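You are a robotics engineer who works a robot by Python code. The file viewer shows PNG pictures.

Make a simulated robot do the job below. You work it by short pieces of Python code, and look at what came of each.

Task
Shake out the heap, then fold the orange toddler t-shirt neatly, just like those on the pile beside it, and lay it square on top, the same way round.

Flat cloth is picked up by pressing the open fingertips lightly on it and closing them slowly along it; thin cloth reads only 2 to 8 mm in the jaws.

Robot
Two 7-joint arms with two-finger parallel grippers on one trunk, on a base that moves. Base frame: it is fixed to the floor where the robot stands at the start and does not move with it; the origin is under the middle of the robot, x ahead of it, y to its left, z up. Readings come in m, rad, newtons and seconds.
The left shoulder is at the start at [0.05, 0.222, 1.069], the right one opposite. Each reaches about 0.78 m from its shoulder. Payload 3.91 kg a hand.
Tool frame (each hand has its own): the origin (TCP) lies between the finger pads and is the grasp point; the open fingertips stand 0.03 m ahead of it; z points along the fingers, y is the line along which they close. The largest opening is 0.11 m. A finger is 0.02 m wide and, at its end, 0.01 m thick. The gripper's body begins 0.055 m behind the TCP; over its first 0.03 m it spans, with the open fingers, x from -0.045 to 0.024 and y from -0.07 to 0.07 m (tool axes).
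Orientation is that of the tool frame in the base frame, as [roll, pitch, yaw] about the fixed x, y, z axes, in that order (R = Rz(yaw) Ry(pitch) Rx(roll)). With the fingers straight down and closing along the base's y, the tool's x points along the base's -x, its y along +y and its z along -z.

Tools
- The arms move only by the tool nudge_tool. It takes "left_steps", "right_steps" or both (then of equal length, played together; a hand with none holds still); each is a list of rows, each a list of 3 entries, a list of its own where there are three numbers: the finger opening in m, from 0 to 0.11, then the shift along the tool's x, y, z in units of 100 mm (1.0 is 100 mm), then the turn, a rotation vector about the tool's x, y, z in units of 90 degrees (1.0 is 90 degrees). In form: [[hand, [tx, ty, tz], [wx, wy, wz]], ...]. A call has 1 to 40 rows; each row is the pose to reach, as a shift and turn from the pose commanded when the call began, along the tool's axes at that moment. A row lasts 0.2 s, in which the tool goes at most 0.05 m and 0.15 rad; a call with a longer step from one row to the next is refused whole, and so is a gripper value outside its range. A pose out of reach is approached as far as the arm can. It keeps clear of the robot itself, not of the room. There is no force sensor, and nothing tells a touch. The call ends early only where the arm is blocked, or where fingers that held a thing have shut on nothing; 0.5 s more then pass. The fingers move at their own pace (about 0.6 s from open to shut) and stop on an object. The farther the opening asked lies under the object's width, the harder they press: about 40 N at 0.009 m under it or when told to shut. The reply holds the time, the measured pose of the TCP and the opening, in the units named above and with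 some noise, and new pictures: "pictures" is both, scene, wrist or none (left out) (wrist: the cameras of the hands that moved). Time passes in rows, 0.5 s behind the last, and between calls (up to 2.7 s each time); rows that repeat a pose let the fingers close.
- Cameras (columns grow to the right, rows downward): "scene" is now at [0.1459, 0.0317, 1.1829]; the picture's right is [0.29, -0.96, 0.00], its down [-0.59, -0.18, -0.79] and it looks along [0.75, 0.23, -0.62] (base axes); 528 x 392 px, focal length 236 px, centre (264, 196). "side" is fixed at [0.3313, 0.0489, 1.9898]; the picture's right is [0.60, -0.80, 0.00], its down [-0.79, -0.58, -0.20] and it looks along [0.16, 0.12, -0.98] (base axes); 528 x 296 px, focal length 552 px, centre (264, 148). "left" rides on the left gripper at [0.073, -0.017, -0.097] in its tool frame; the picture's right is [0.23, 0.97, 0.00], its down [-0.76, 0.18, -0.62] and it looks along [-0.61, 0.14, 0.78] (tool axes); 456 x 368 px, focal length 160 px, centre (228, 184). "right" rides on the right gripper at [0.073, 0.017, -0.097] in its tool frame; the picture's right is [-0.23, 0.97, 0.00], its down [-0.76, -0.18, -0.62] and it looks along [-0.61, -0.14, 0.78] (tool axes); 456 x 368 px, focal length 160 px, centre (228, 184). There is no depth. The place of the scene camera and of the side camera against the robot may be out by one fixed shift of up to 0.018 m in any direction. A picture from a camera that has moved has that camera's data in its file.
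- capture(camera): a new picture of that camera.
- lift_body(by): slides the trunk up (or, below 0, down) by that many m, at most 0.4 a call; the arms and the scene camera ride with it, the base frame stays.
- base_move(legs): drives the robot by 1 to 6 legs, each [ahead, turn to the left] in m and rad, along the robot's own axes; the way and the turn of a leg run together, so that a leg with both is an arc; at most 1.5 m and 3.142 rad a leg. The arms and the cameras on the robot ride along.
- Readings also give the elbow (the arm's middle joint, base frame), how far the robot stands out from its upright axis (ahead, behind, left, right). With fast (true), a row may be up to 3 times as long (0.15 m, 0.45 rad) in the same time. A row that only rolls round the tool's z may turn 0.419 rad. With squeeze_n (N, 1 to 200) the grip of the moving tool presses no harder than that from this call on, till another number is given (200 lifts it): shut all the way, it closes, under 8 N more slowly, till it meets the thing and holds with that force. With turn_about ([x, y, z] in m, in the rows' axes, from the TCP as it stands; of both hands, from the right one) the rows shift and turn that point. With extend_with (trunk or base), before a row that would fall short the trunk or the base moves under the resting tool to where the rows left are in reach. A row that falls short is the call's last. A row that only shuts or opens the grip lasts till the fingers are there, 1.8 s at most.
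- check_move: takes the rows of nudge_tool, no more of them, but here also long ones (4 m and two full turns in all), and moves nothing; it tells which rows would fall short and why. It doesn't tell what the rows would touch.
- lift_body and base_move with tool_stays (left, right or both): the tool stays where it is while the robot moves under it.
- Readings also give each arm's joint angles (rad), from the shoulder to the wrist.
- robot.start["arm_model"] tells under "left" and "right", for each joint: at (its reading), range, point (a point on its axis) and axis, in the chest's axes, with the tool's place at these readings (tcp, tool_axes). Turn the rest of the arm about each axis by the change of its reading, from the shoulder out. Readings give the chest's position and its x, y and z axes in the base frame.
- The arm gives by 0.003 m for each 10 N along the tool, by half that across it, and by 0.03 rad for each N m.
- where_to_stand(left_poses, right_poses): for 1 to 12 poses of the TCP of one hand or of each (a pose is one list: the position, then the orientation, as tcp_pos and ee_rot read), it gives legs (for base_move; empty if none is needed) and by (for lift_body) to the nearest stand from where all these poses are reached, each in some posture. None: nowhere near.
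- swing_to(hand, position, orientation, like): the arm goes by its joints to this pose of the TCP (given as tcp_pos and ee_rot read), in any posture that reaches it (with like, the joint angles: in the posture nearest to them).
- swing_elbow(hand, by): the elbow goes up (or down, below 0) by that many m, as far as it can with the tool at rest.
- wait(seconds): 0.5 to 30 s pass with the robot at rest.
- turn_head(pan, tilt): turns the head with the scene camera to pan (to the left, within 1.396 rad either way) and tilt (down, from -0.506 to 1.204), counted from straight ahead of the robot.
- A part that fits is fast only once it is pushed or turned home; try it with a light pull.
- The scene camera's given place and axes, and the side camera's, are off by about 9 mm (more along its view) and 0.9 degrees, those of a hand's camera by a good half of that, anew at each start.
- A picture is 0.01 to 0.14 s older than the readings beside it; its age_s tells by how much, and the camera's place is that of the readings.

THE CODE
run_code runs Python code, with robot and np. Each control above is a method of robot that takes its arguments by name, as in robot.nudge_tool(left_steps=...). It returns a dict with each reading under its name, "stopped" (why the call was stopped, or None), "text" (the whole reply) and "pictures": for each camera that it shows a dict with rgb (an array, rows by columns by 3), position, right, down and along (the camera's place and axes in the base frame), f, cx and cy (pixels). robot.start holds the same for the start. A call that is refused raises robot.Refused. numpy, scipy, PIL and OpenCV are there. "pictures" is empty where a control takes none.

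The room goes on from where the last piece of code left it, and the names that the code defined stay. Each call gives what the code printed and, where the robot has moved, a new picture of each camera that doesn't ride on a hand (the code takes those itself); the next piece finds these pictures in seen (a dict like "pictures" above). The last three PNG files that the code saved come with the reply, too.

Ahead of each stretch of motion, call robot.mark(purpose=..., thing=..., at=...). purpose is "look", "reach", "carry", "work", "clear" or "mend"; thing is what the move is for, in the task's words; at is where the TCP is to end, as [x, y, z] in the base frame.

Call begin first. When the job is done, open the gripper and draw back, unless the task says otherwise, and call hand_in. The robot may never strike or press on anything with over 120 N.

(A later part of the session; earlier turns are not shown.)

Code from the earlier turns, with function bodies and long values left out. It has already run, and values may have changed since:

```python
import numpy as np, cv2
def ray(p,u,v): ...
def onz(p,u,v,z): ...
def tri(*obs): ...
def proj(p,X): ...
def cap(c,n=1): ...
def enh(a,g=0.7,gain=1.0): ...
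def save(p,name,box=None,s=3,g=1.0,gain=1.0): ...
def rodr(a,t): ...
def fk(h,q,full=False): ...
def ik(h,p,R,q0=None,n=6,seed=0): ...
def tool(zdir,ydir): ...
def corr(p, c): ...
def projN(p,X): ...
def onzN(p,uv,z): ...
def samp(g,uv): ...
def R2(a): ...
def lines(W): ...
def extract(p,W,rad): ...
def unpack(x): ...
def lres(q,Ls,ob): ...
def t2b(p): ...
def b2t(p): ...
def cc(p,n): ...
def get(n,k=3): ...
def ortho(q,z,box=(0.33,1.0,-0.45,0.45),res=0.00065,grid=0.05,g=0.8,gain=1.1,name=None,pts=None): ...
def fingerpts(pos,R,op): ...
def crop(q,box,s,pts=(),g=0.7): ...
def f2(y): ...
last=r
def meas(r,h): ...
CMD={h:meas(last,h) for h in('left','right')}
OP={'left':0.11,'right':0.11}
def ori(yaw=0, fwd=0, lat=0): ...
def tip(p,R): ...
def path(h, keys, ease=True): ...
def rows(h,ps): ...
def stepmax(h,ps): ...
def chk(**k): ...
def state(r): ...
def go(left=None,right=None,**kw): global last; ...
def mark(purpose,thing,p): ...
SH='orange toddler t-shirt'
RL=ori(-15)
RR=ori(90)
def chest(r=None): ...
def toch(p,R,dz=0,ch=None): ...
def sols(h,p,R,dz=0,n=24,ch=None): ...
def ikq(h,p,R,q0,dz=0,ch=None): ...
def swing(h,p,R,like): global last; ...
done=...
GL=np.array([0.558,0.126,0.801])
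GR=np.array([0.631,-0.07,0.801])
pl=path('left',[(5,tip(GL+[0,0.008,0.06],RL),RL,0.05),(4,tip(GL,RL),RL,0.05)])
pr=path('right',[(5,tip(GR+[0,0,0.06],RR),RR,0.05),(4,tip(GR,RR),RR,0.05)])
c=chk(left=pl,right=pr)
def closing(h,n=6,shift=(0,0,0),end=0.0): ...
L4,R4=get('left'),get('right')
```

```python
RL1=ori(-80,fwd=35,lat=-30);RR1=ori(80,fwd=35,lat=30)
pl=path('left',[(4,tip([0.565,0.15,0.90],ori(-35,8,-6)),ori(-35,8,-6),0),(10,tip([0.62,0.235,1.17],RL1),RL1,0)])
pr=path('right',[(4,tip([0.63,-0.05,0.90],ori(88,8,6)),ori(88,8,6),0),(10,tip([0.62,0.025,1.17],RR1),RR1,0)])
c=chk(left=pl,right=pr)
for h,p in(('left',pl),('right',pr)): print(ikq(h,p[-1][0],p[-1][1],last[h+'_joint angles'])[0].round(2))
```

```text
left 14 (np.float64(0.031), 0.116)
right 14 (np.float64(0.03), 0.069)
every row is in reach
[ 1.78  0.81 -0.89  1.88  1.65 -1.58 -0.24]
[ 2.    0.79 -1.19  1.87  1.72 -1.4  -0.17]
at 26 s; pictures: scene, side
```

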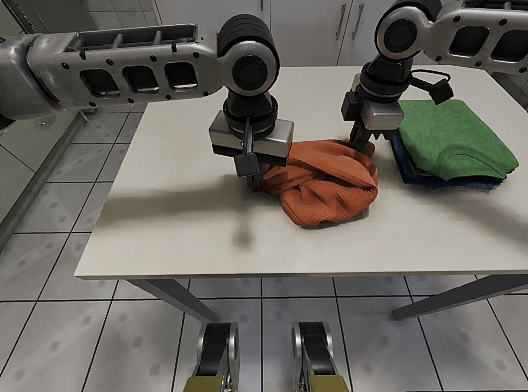

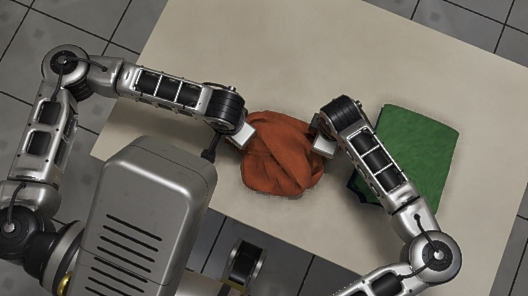

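```python
def resync():
    for h in CMD: CMD[h]=meas(last,h)
def body(by,**k):
    global last
    last=robot.lift_body(by=by,**k);resync();state(last)
def head(pan,tilt):
    global last
    last=robot.turn_head(pan=pan,tilt=tilt)
mark('work','shake out the heap',pl[-1][0]+[0,0,0.15])
r=go(pl,pr)
if not r['stopped']:
    body(0.15)
    head(0,0.6)
    S5=get('scene');save(S5,'a.png',(100,0,430,392),3,0.8)
```

```text
left tcp [0.6039 0.2486 1.1916] tip [0.6204 0.2346 1.1708] err mm [ 0.3 -0.5  0.8] rot err [ 0.002 -0.001  0.003] open 0.0032 q [1.822, 0.833, -0.941, 1.885, 1.669, -1.546, -0.239] elbow [0.42 0.54 1.13]
right tcp [0.6036 0.0111 1.1913] tip [0.6202 0.0252 1.1706] err mm [0.1 0.2 0.5] rot err [ 0.003 -0.005 -0.001] open 0.0046 q [1.991, 0.785, -1.171, 1.88, 1.707, -1.401, -0.166] elbow [ 0.42 -0.31  1.17]
t 29.3 chest [0.171 0.111 1.07 ] stopped None
left tcp [0.604  0.249  1.3398] tip [0.6203 0.2349 1.3189] err mm [0. 0. 0.] rot err [0. 0. 0.] open 0.0032 q [1.831, 0.84, -0.955, 1.883, 1.681, -1.538, -0.248] elbow [0.42 0.54 1.28]
right tcp [0.6042 0.0107 1.3397] tip [0.6205 0.0248 1.3189] err mm [0. 0. 0.] rot err [0. 0. 0.] open 0.0046 q [2.011, 0.789, -1.197, 1.874, 1.723, -1.393, -0.175] elbow [ 0.42 -0.31  1.32]
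t 31.8 chest [0.171 0.111 1.218] stopped None
at 33 s; pictures: scene, side, a.png
```

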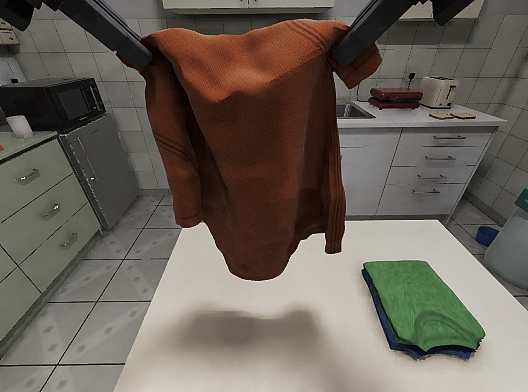

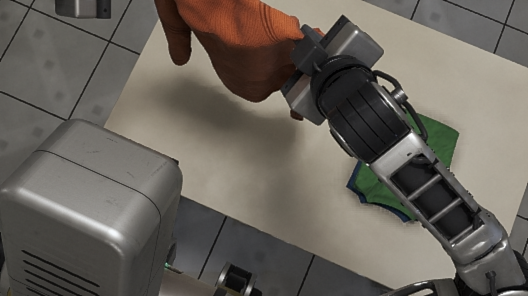

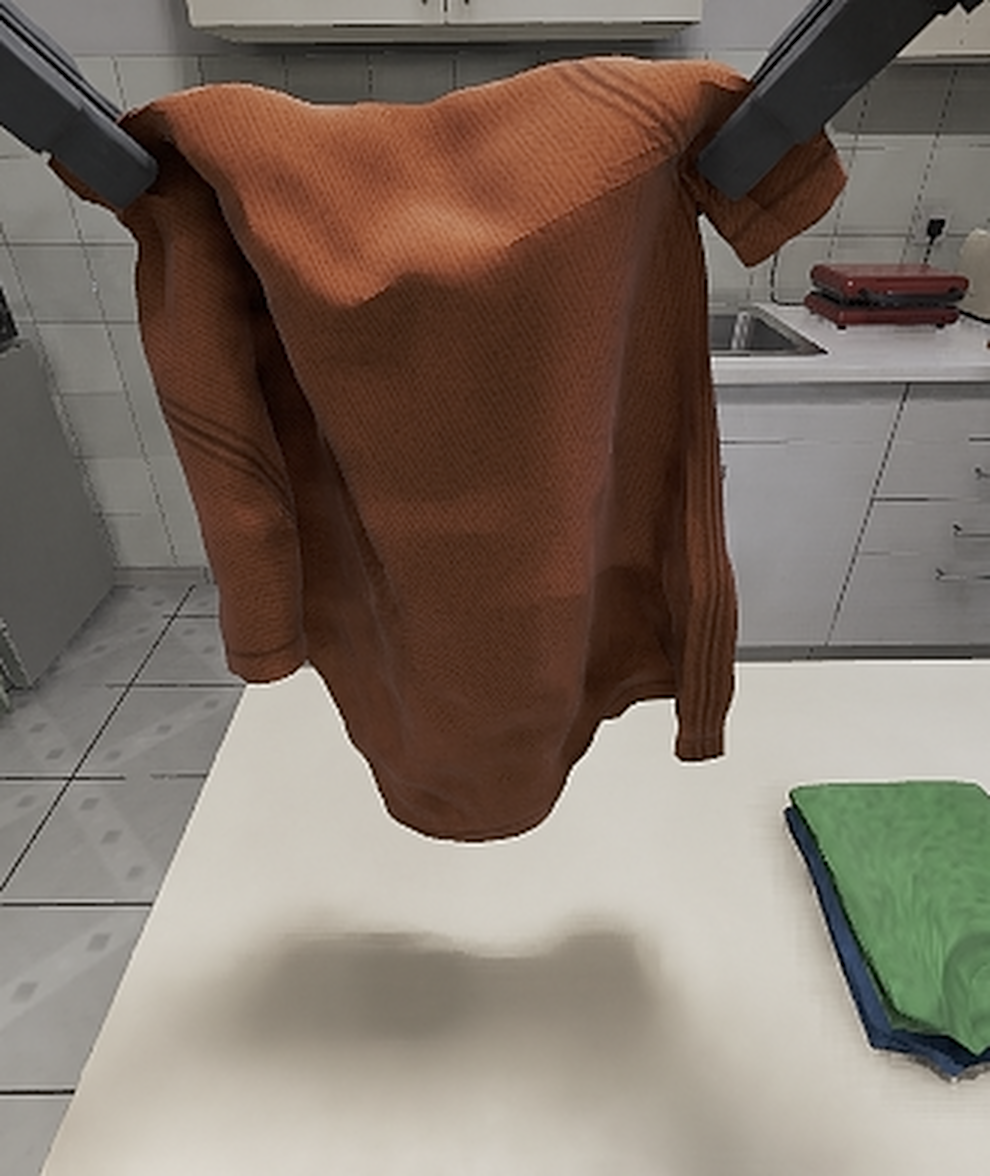

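```python
T5,L5,R5=get('side'),get('left'),get('right')
save(T5,'a.png',(130,0,400,150),5,0.75);save(L5,'b.png',(0,0,456,230),3,0.7);save(R5,'c.png',(0,0,456,230),3,0.7)
```

```text
at 33 s; pictures: a.png, b.png, c.png
```

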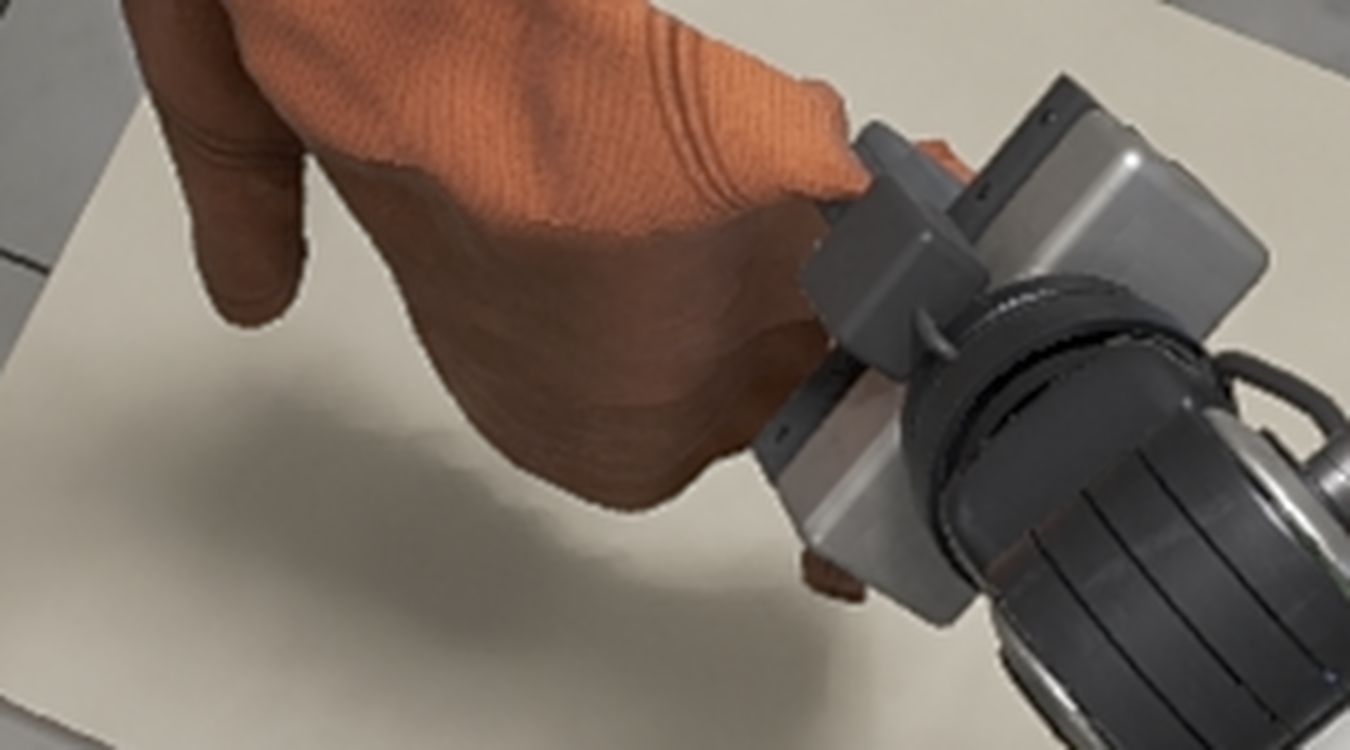

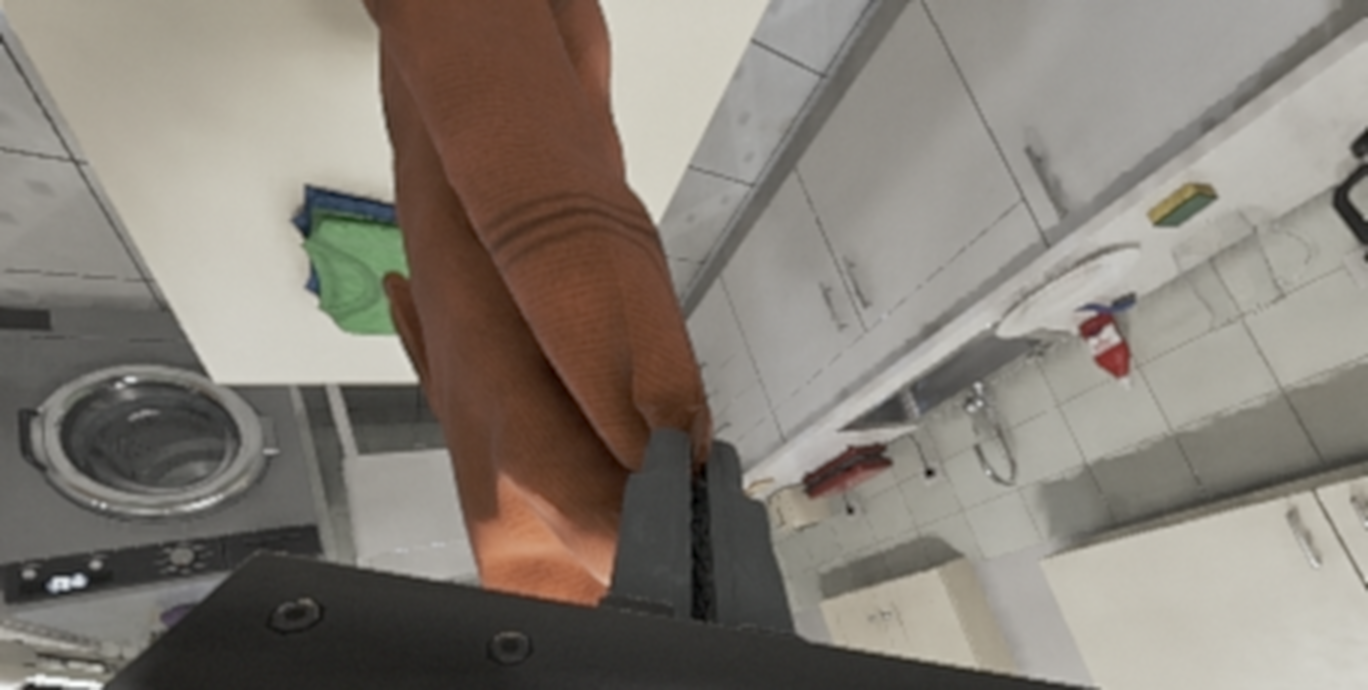

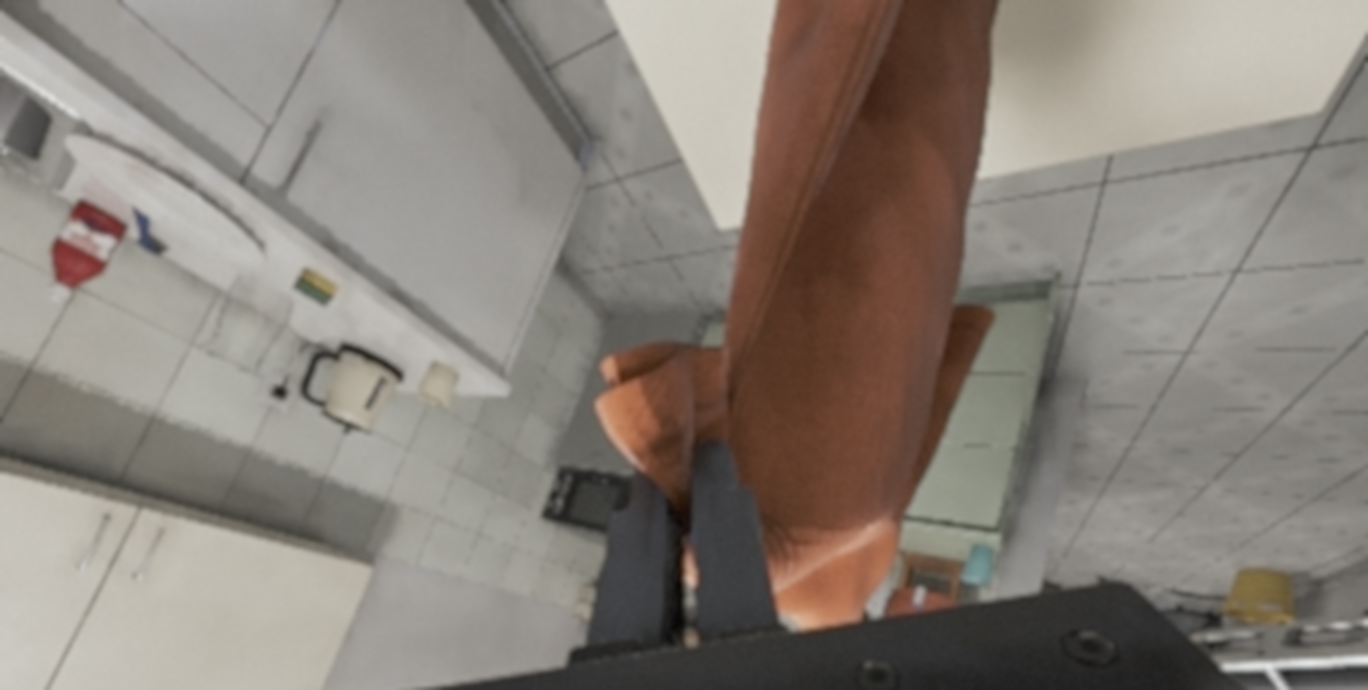

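```python
def both(seq):
    # seq rows: (left tip, right tip, RL, RR)
    return [(tip(a,Ra_),Ra_,0.0) for a,b,Ra_,Rb_ in seq],[(tip(b,Rb_),Rb_,0.0) for a,b,Ra_,Rb_ in seq]
seq=[]
for dx,dz,sp in [(0,0.02,0.215),(0.015,0.075,0.22),(-0.02,-0.025,0.228),(0.02,0.085,0.22),(-0.02,-0.025,0.228),(0.02,0.085,0.22),(-0.02,-0.025,0.228),(-0.02,0.0,0.228)]:
    seq.append(([0.62+dx,0.13+sp/2,1.32+dz],[0.62+dx,0.13-sp/2,1.32+dz],RL1,RR1))
pl,pr=both(seq)
c=chk(left=pl,right=pr)
if 'short' not in c['text']:
    mark('work','shake out the heap',pl[-1][0])
    r=go(pl,pr,fast=True)
    S5=get('scene',1);save(S5,'a.png',(100,0,430,392),3,0.7)
```

```text
left 8 (np.float64(0.117), 0.005)
right 8 (np.float64(0.117), 0.002)
every row is in reach
left tcp [0.583  0.2578 1.3415] tip [0.5995 0.2438 1.3208] err mm [-0.5 -0.2  0.7] rot err [-0.002 -0.001  0.005] open 0.0032 q [1.833, 0.888, -0.92, 1.951, 1.714, -1.555, -0.211] elbow [0.41 0.55 1.28]
right tcp [0.583  0.0023 1.3419] tip [0.5995 0.0163 1.3211] err mm [-0.6  0.3  1.1] rot err [-0.001 -0.001 -0.004] open 0.0046 q [2.026, 0.836, -1.171, 1.943, 1.751, -1.414, -0.14] elbow [ 0.41 -0.32  1.32]
t 35.9 chest [0.171 0.111 1.219] stopped None
at 36 s; pictures: scene, side, a.png
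```

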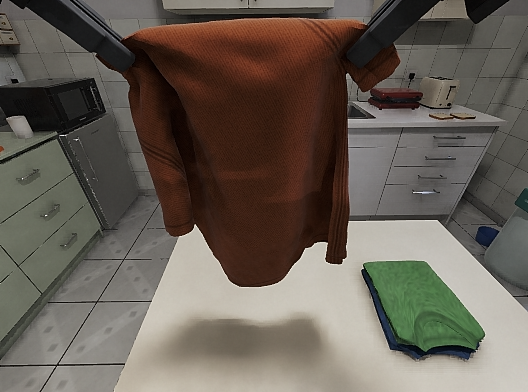

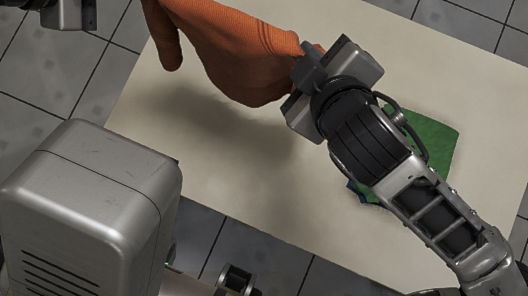

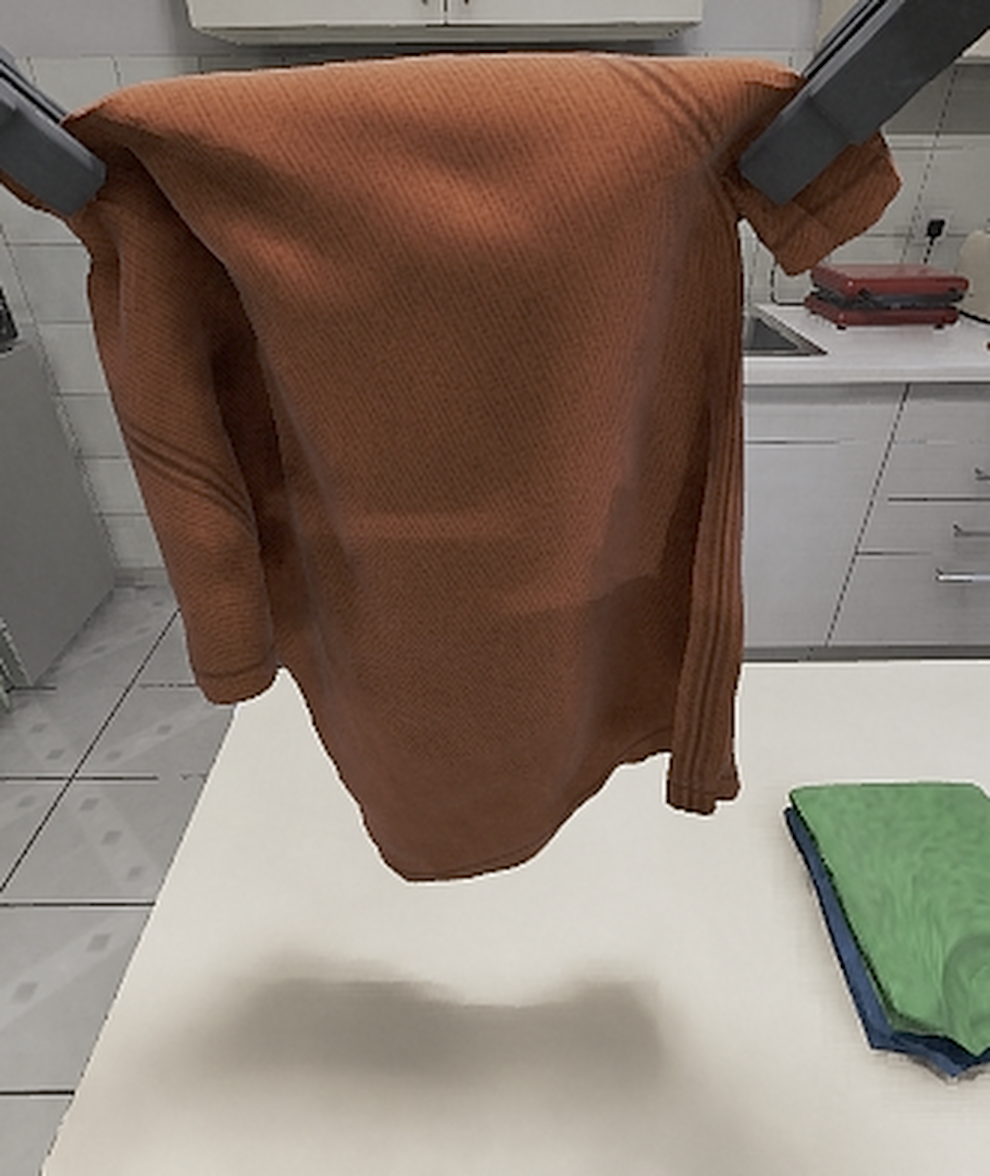

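```python
sp=0.222
def K(n,X,Yc,z,sp,fwd,lat,yaw=85):
    a,b=ori(-yaw,fwd,-lat),ori(yaw,fwd,lat)
    return (n,tip([X,Yc+sp/2,z],a),a,0.0),(n,tip([X,Yc-sp/2,z],b),b,0.0)
ks=[K(4,0.51,0.12,1.275,sp,35,30,80),K(5,0.56,0.12,1.12,sp,30,28,82),K(5,0.66,0.125,0.95,sp,22,20),K(5,0.745,0.13,0.822,sp,12,12,88)]
pl=path('left',[k[0] for k in ks]);pr=path('right',[k[1] for k in ks])
c=chk(left=pl,right=pr)
if 'short' not in c['text']:
    mark('carry',SH+' (lay out on the table)',pl[-1][0])
    r=go(pl,pr)
    head(0,0.95)
    S6,T6=get('scene'),get('side');save(S6,'a.png',(100,60,430,330),4,0.7)
    ortho(S6,0.808,box=(0.35,0.9,-0.2,0.42),res=0.0005,name='b.png')
```

```text
left 19 (np.float64(0.042), 0.052)
right 19 (np.float64(0.042), 0.052)
every row is in reach
left tcp [0.7393 0.2463 0.852 ] tip [0.7456 0.24   0.8234] err mm [ 0.5 -0.9  1.3] rot err [-0.005 -0.002  0.001] open 0.0032 q [1.121, 0.464, -1.419, 1.136, 1.264, -1.054, -0.867] elbow [0.47 0.45 1.1 ]
right tcp [0.7386 0.0117 0.8519] tip [0.7448 0.0179 0.8232] err mm [-0.2 -1.1  1.2] rot err [-0.     0.001 -0.003] open 0.0044 q [1.248, 0.37, -1.662, 1.094, 1.396, -0.956, -0.771] elbow [ 0.49 -0.2   1.13]
t 43.8 chest [0.171 0.111 1.219] stopped None
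at 45 s; pictures: scene, side, a.png, b.png
```

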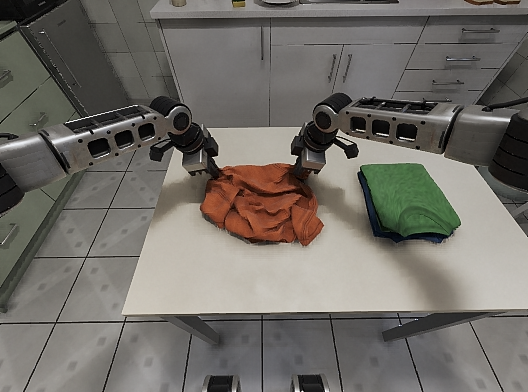

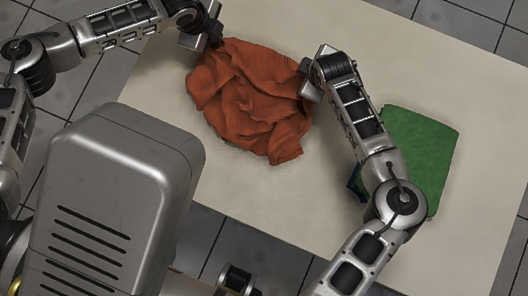

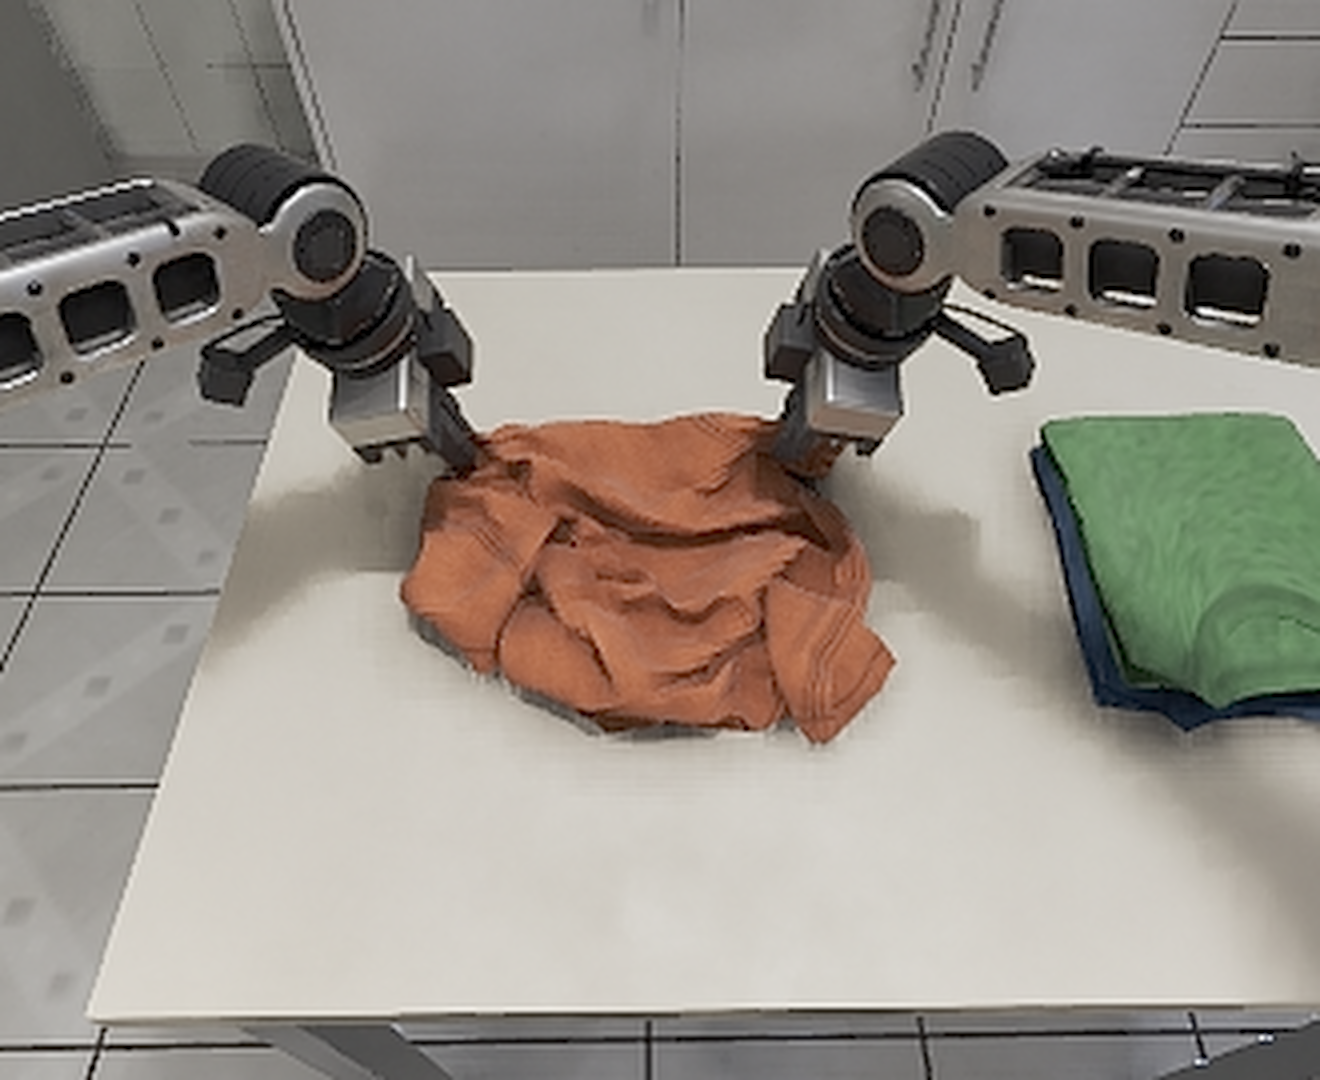

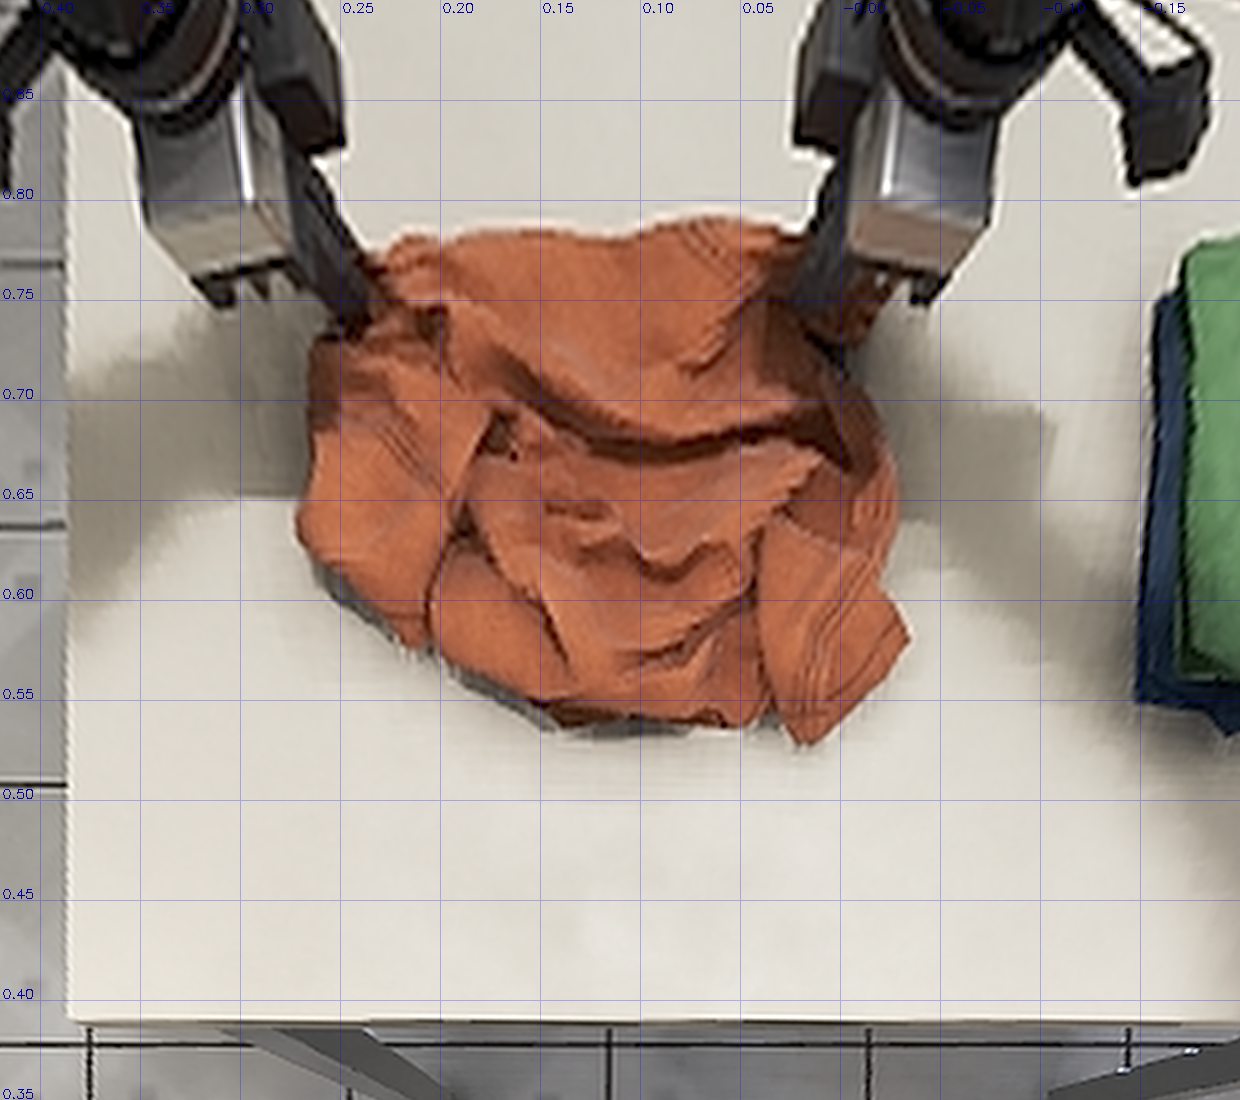

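```python
state(last)
S6,T6,L6,R6=get('scene',4),get('side',4),get('left'),get('right')
ortho(T6,0.815,box=(0.48,0.84,-0.08,0.34),res=0.00035,name='a.png')
save(L6,'b.png',(0,0,456,230),3,0.7);save(R6,'c.png',(0,0,456,230),3,0.7)
```

```text
left tcp [0.7393 0.2465 0.8522] tip [0.7456 0.2402 0.8236] err mm [ 0.5 -0.7  1.5] rot err [-0.005 -0.002  0.001] open 0.0032 q [1.121, 0.464, -1.419, 1.136, 1.264, -1.054, -0.867] elbow [0.47 0.45 1.1 ]
right tcp [0.7386 0.0118 0.8521] tip [0.7448 0.018  0.8234] err mm [-0.2 -1.   1.4] rot err [-0.     0.001 -0.003] open 0.0044 q [1.248, 0.37, -1.662, 1.094, 1.398, -0.958, -0.771] elbow [ 0.49 -0.2   1.13]
t 45.1 chest [0.171 0.111 1.22 ] stopped None
at 45 s; pictures: a.png, b.png, c.png
```

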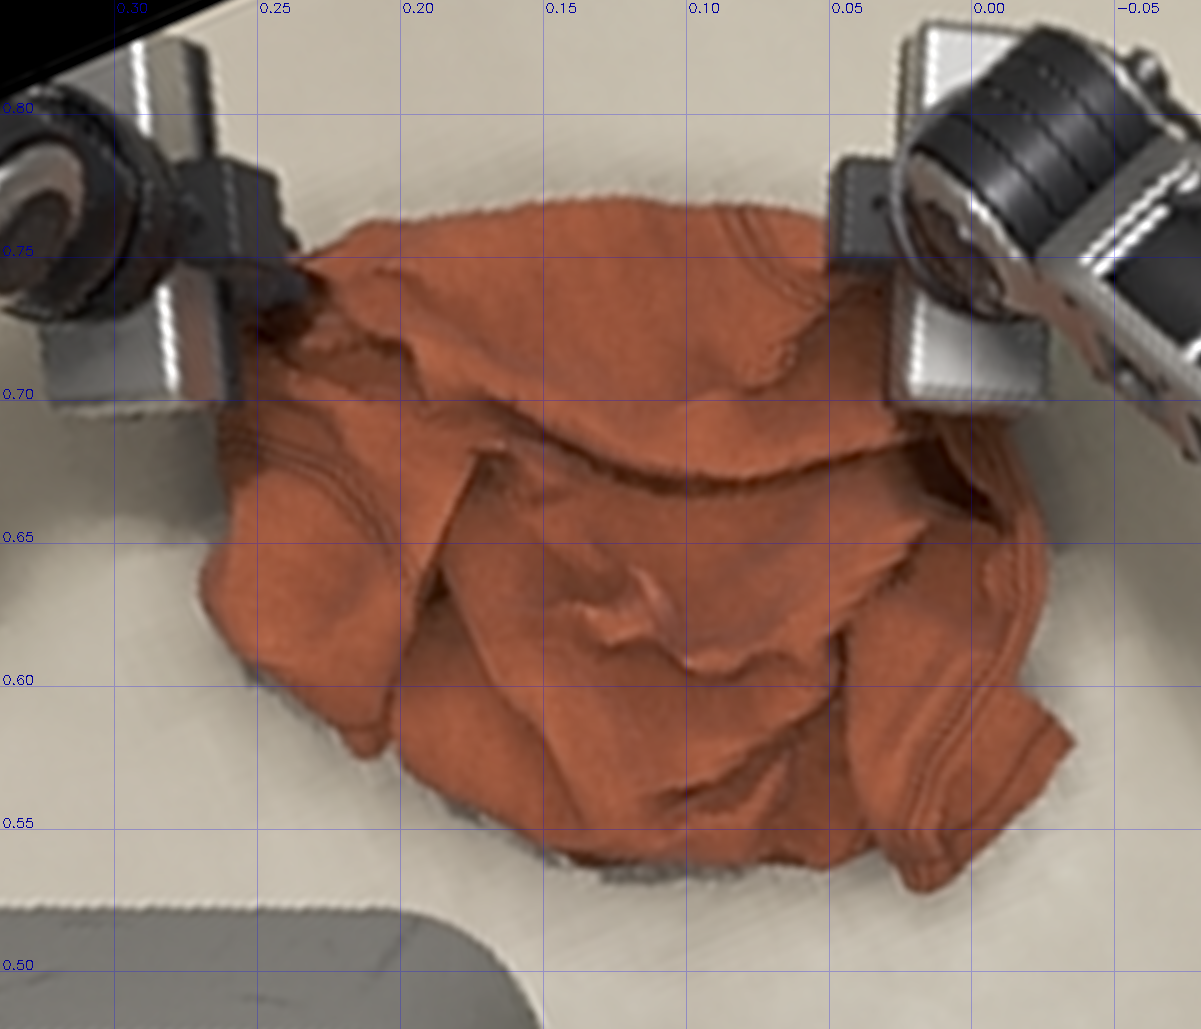

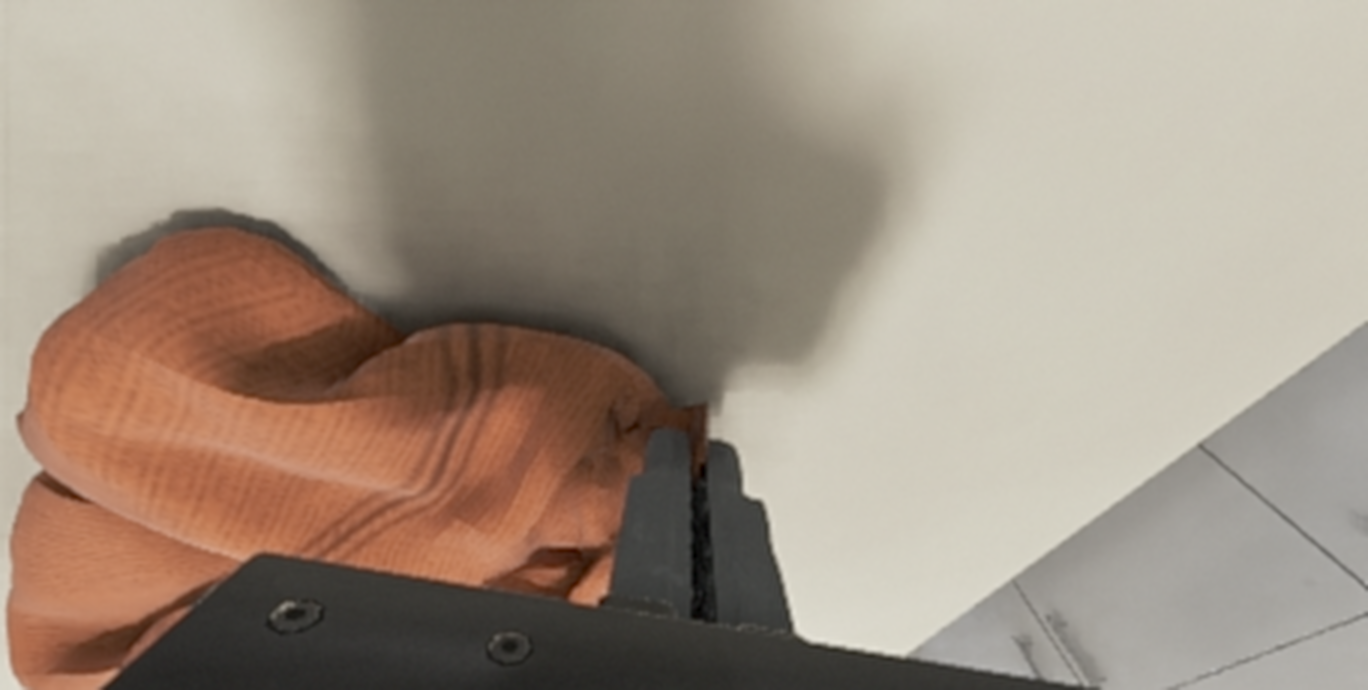

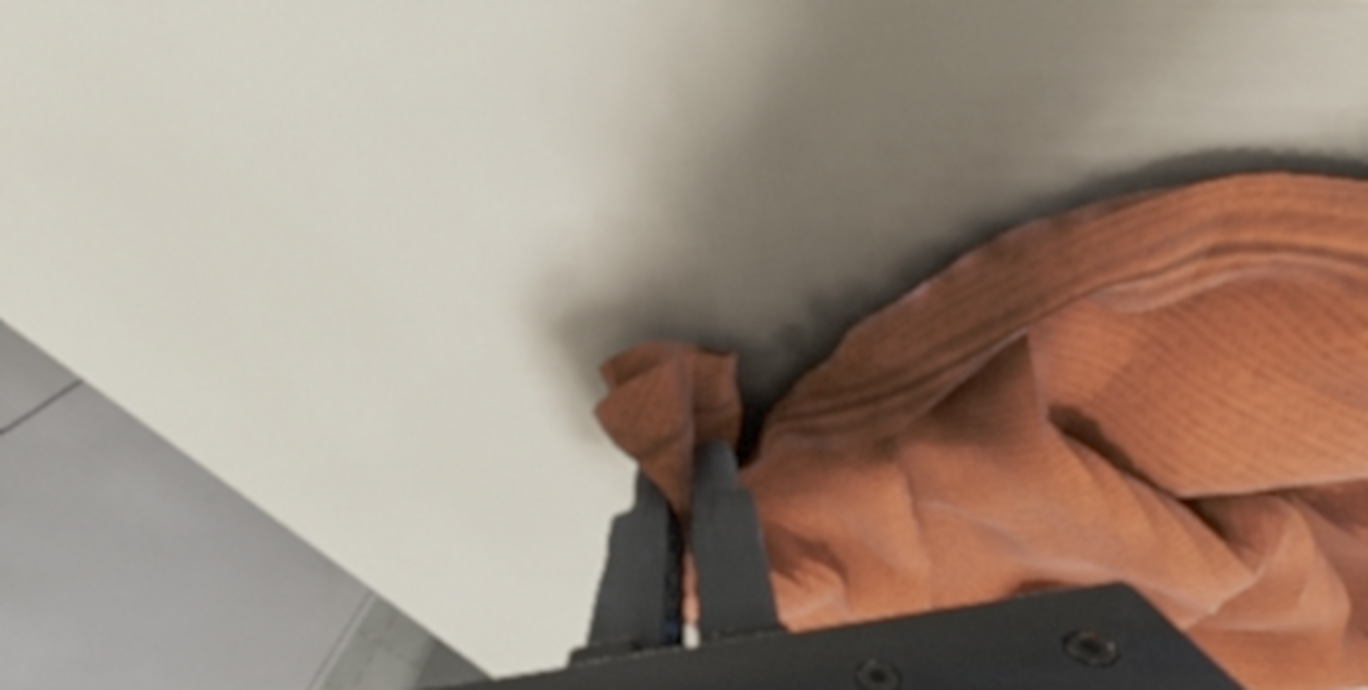

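```python
p0,R0_=CMD['left'];RL=ori(0)
GL=np.array([0.675,0.258,0.804])
pl=[(p0+[0,0,0.001],R0_,0.03),(p0+[0,0.002,0.006],R0_,0.035)]
sv=dict(CMD),dict(OP);CMD['left']=pl[-1][:2];OP['left']=0.035
Rm=ori(-65,8,-8)
pl+=path('left',[(4,tip([0.73,0.255,0.885],Rm),Rm,0.045),(9,tip(GL+[0,0,0.075],RL),RL,0.05)])
CMD,OP=sv
c=chk(left=pl)
if 'short' not in c['text']:
    mark('reach',SH+' (left shoulder)',pl[-1][0])
    r=go(pl)
    L7,S7=get('left'),get('scene')
    save(L7,'a.png',(60,0,400,230),4,0.7)
    ortho(L7,0.82,box=(0.55,0.78,0.12,0.34),res=0.00025,grid=0.02,name='b.png')
```

```text
left 15 (np.float64(0.022), 0.137)
every row is in reach
left tcp [0.6753 0.2567 0.9101] tip [0.6754 0.2568 0.8801] err mm [ 0.3 -1.3  1.1] rot err [ 0.002 -0.002  0.005] open 0.0481 q [1.182, 0.511, -1.363, 1.391, 1.234, -1.52, 0.86] elbow [0.47 0.46 1.12]
right tcp [0.7386 0.0118 0.8521] tip [0.7448 0.018  0.8234] err mm [-0.2 -1.   1.4] rot err [-0.     0.001 -0.003] open 0.0044 q [1.248, 0.37, -1.662, 1.093, 1.396, -0.958, -0.771] elbow [ 0.49 -0.2   1.13]
t 48.4 chest [0.171 0.111 1.22 ] stopped None
at 48 s; pictures: scene, side, a.png, b.png
```

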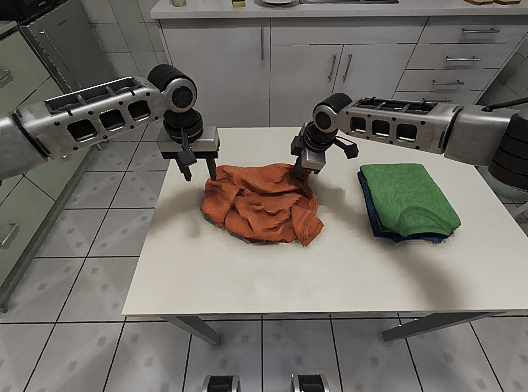

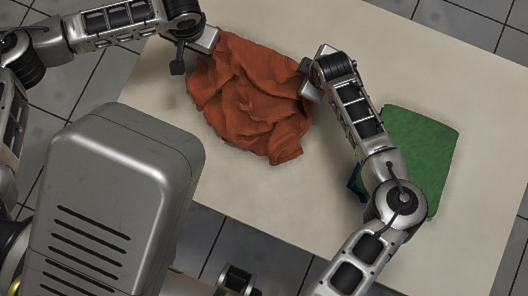

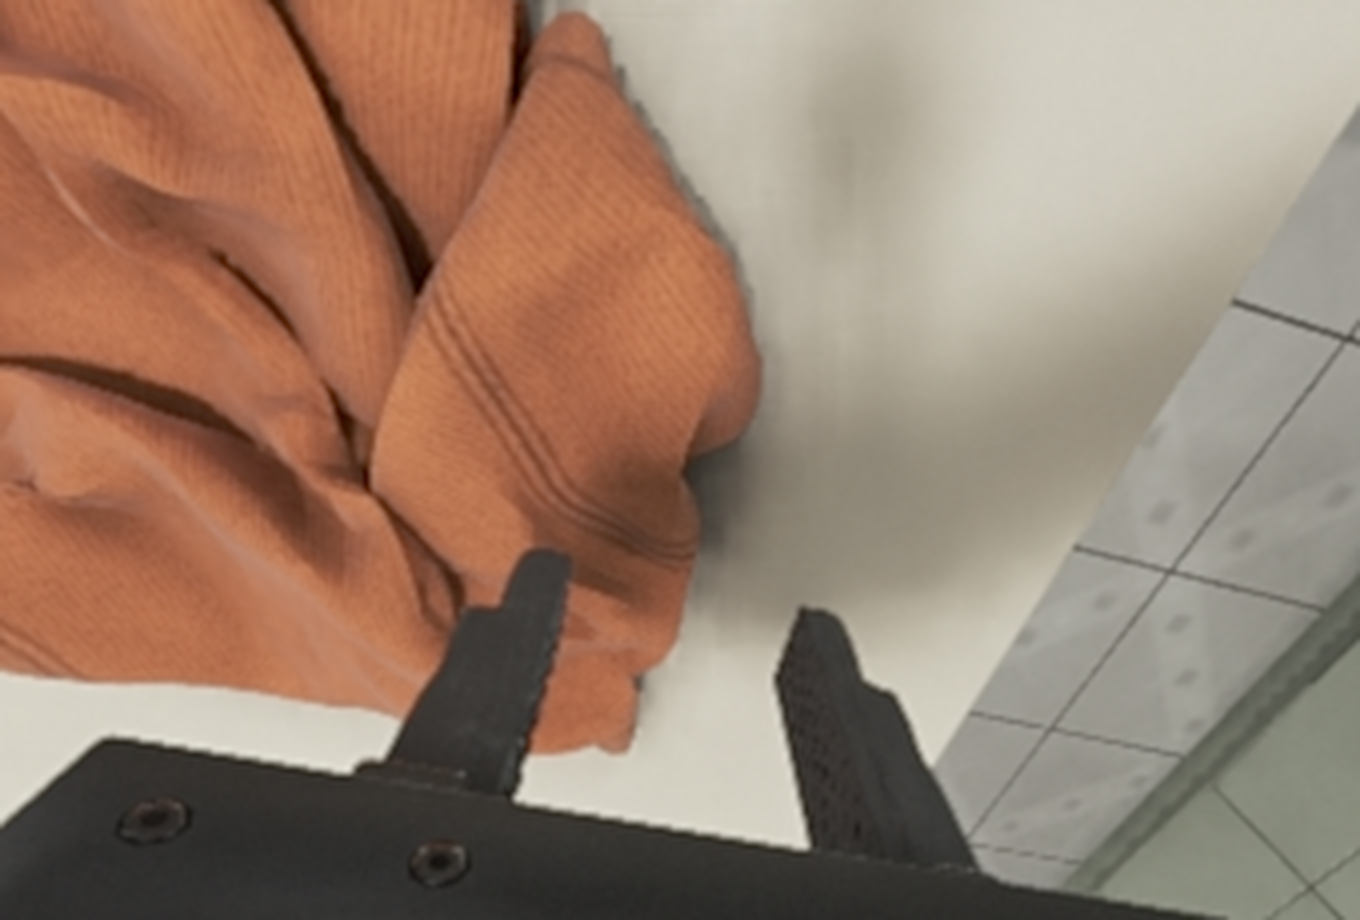

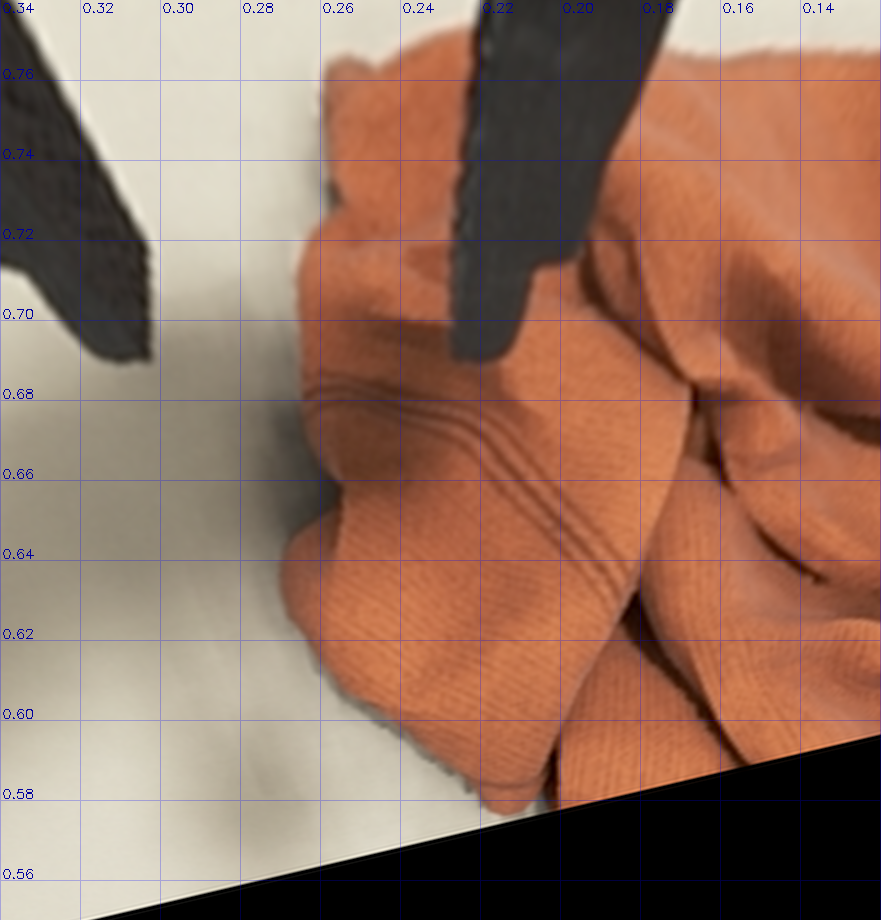

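```python
def chain(h,*parts):
    # parts: functions giving rows from the running pose
    sv=(CMD[h],OP[h]);out=[]
    for f in parts:
        ps=f();out+=ps;CMD[h]=ps[-1][:2];OP[h]=ps[-1][2]
    CMD[h],OP[h]=sv;return out
def pinch(h,shift,n=9):
    p,R=CMD[h];o=np.linspace(OP[h],0.0,n+1)[1:];s=np.linspace(0,1,n+1)[1:]
    return [(p+np.array(shift)*si,R,float(oi)) for si,oi in zip(s,o)]+[(p+np.array(shift),R,0.0)]
GL=np.array([0.673,0.258,0.8035])
pl=chain('left',lambda:path('left',[(5,tip(GL,RL),RL,0.05)]),lambda:[(tip(GL-[0,0,0.0005],RL),RL,0.05)],lambda:pinch('left',[0,-0.008,-0.0005]))
mark('reach',SH+' (pinch left shoulder)',pl[-1][0])
r=go(pl)
L7=get('left');save(L7,'a.png',(100,20,360,230),5,0.7)
```

```text
left tcp [0.6735 0.2488 0.8343] tip [0.6736 0.2488 0.8043] err mm [ 0.5 -1.2  1.8] rot err [-0.    -0.005  0.003] open 0.0032 q [1.075, 0.44, -1.421, 1.246, 1.162, -1.363, 0.822] elbow [0.47 0.44 1.09]
right tcp [0.7385 0.0119 0.8522] tip [0.7447 0.018  0.8235] err mm [-0.3 -1.   1.5] rot err [-0.     0.001 -0.003] open 0.0044 q [1.248, 0.37, -1.662, 1.093, 1.396, -0.958, -0.771] elbow [ 0.49 -0.2   1.13]
t 57.7 chest [0.17  0.111 1.22 ] stopped None
at 58 s; pictures: scene, side, a.png
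```

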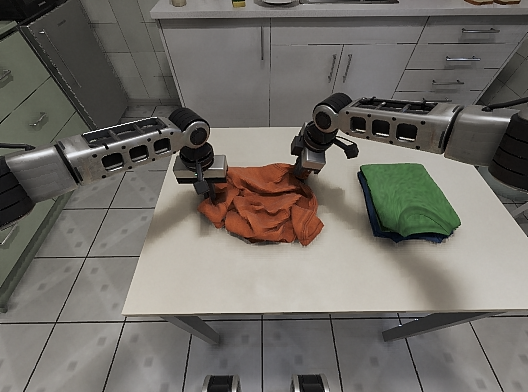

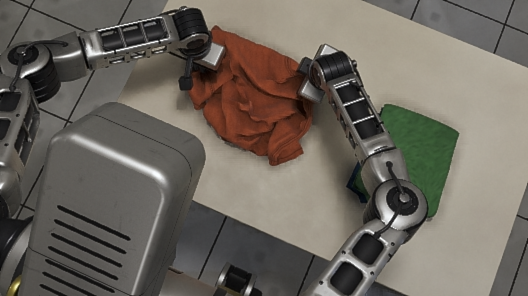

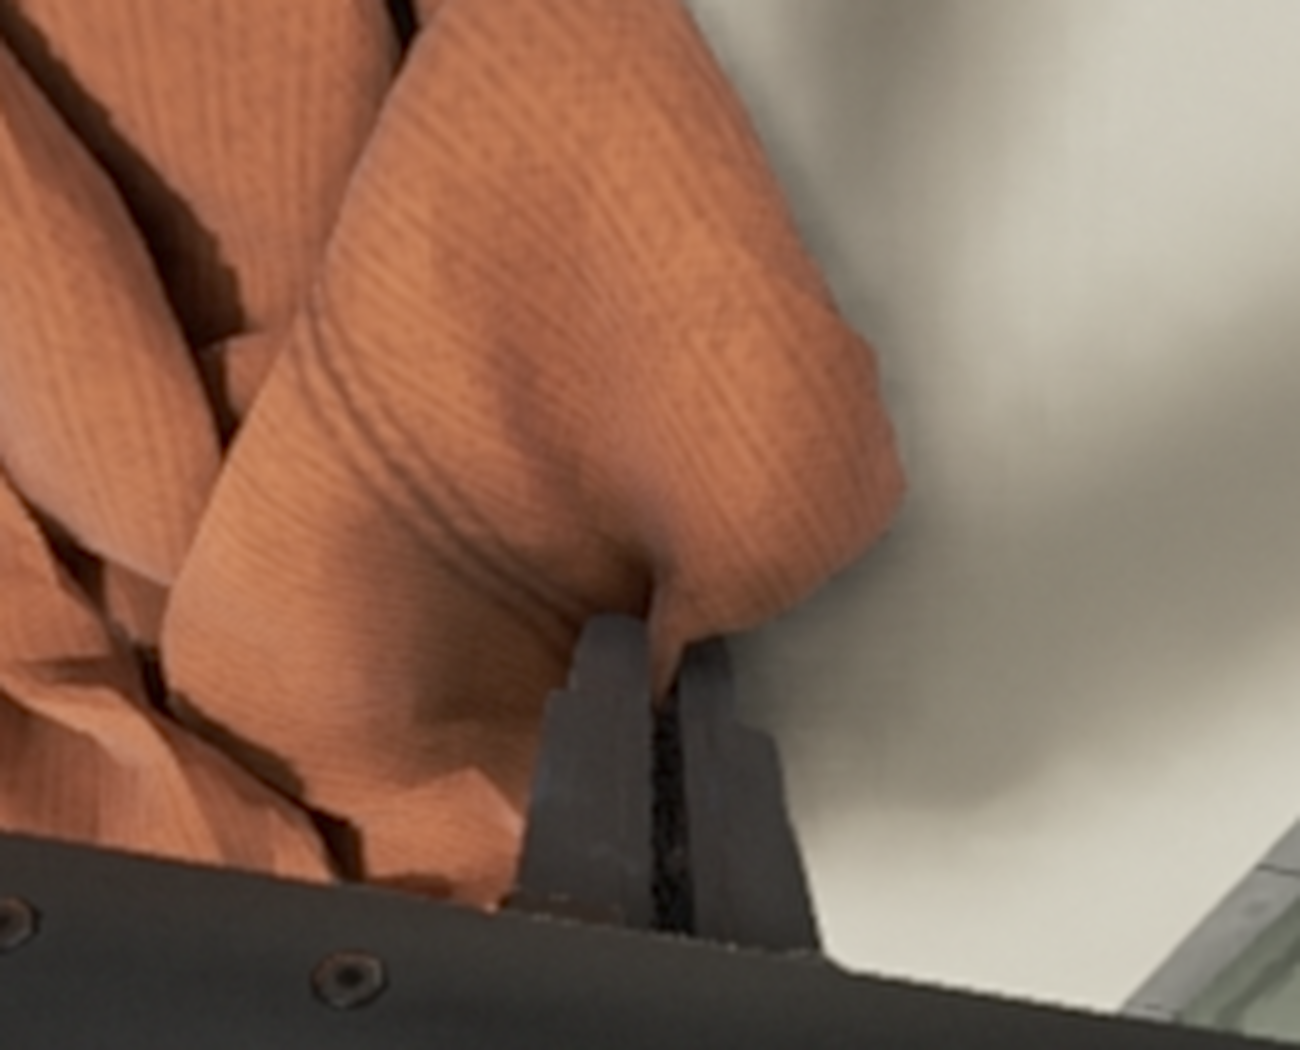

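```python
RL1=ori(-85,30,-28);RR1=ori(85,30,28)
a=ori(-40,10,-10);b=ori(87,18,18)
pl=path('left',[(6,tip([0.68,0.262,0.96],a),a,0),(10,tip([0.60,0.285,1.31],RL1),RL1,0)])
pr=path('right',[(6,tip([0.71,0.0,0.96],b),b,0),(10,tip([0.60,-0.02,1.29],RR1),RR1,0)])
c=chk(left=pl,right=pr)
if 'short' not in c['text']:
    mark('work','shake out the heap',pl[-1][0])
    r=go(pl,pr)
    head(0,0.62)
    S8=get('scene',2);save(S8,'a.png',(60,0,470,392),3,0.7)
    T8=get('side',2);save(T8,'b.png',(60,0,400,170),4,0.7)
```

```text
left 16 (np.float64(0.043), 0.138)
right 16 (np.float64(0.041), 0.029)
every row is in reach
left tcp [0.5847 0.2979 1.3337] tip [0.5991 0.2845 1.3111] err mm [-0.9 -0.6  1.1] rot err [-0.     0.001  0.002] open 0.0029 q [1.794, 0.949, -0.885, 1.881, 1.794, -1.649, -0.417] elbow [0.4  0.57 1.27]
right tcp [ 0.5853 -0.0331  1.3139] tip [ 0.5997 -0.0198  1.2912] err mm [-0.3  0.3  1.3] rot err [-0.004  0.    -0.003] open 0.0044 q [1.995, 0.935, -1.211, 1.948, 1.827, -1.438, -0.333] elbow [ 0.39 -0.34  1.3 ]
t 61.5 chest [0.171 0.111 1.22 ] stopped None
at 64 s; pictures: scene, side, a.png, b.png
```

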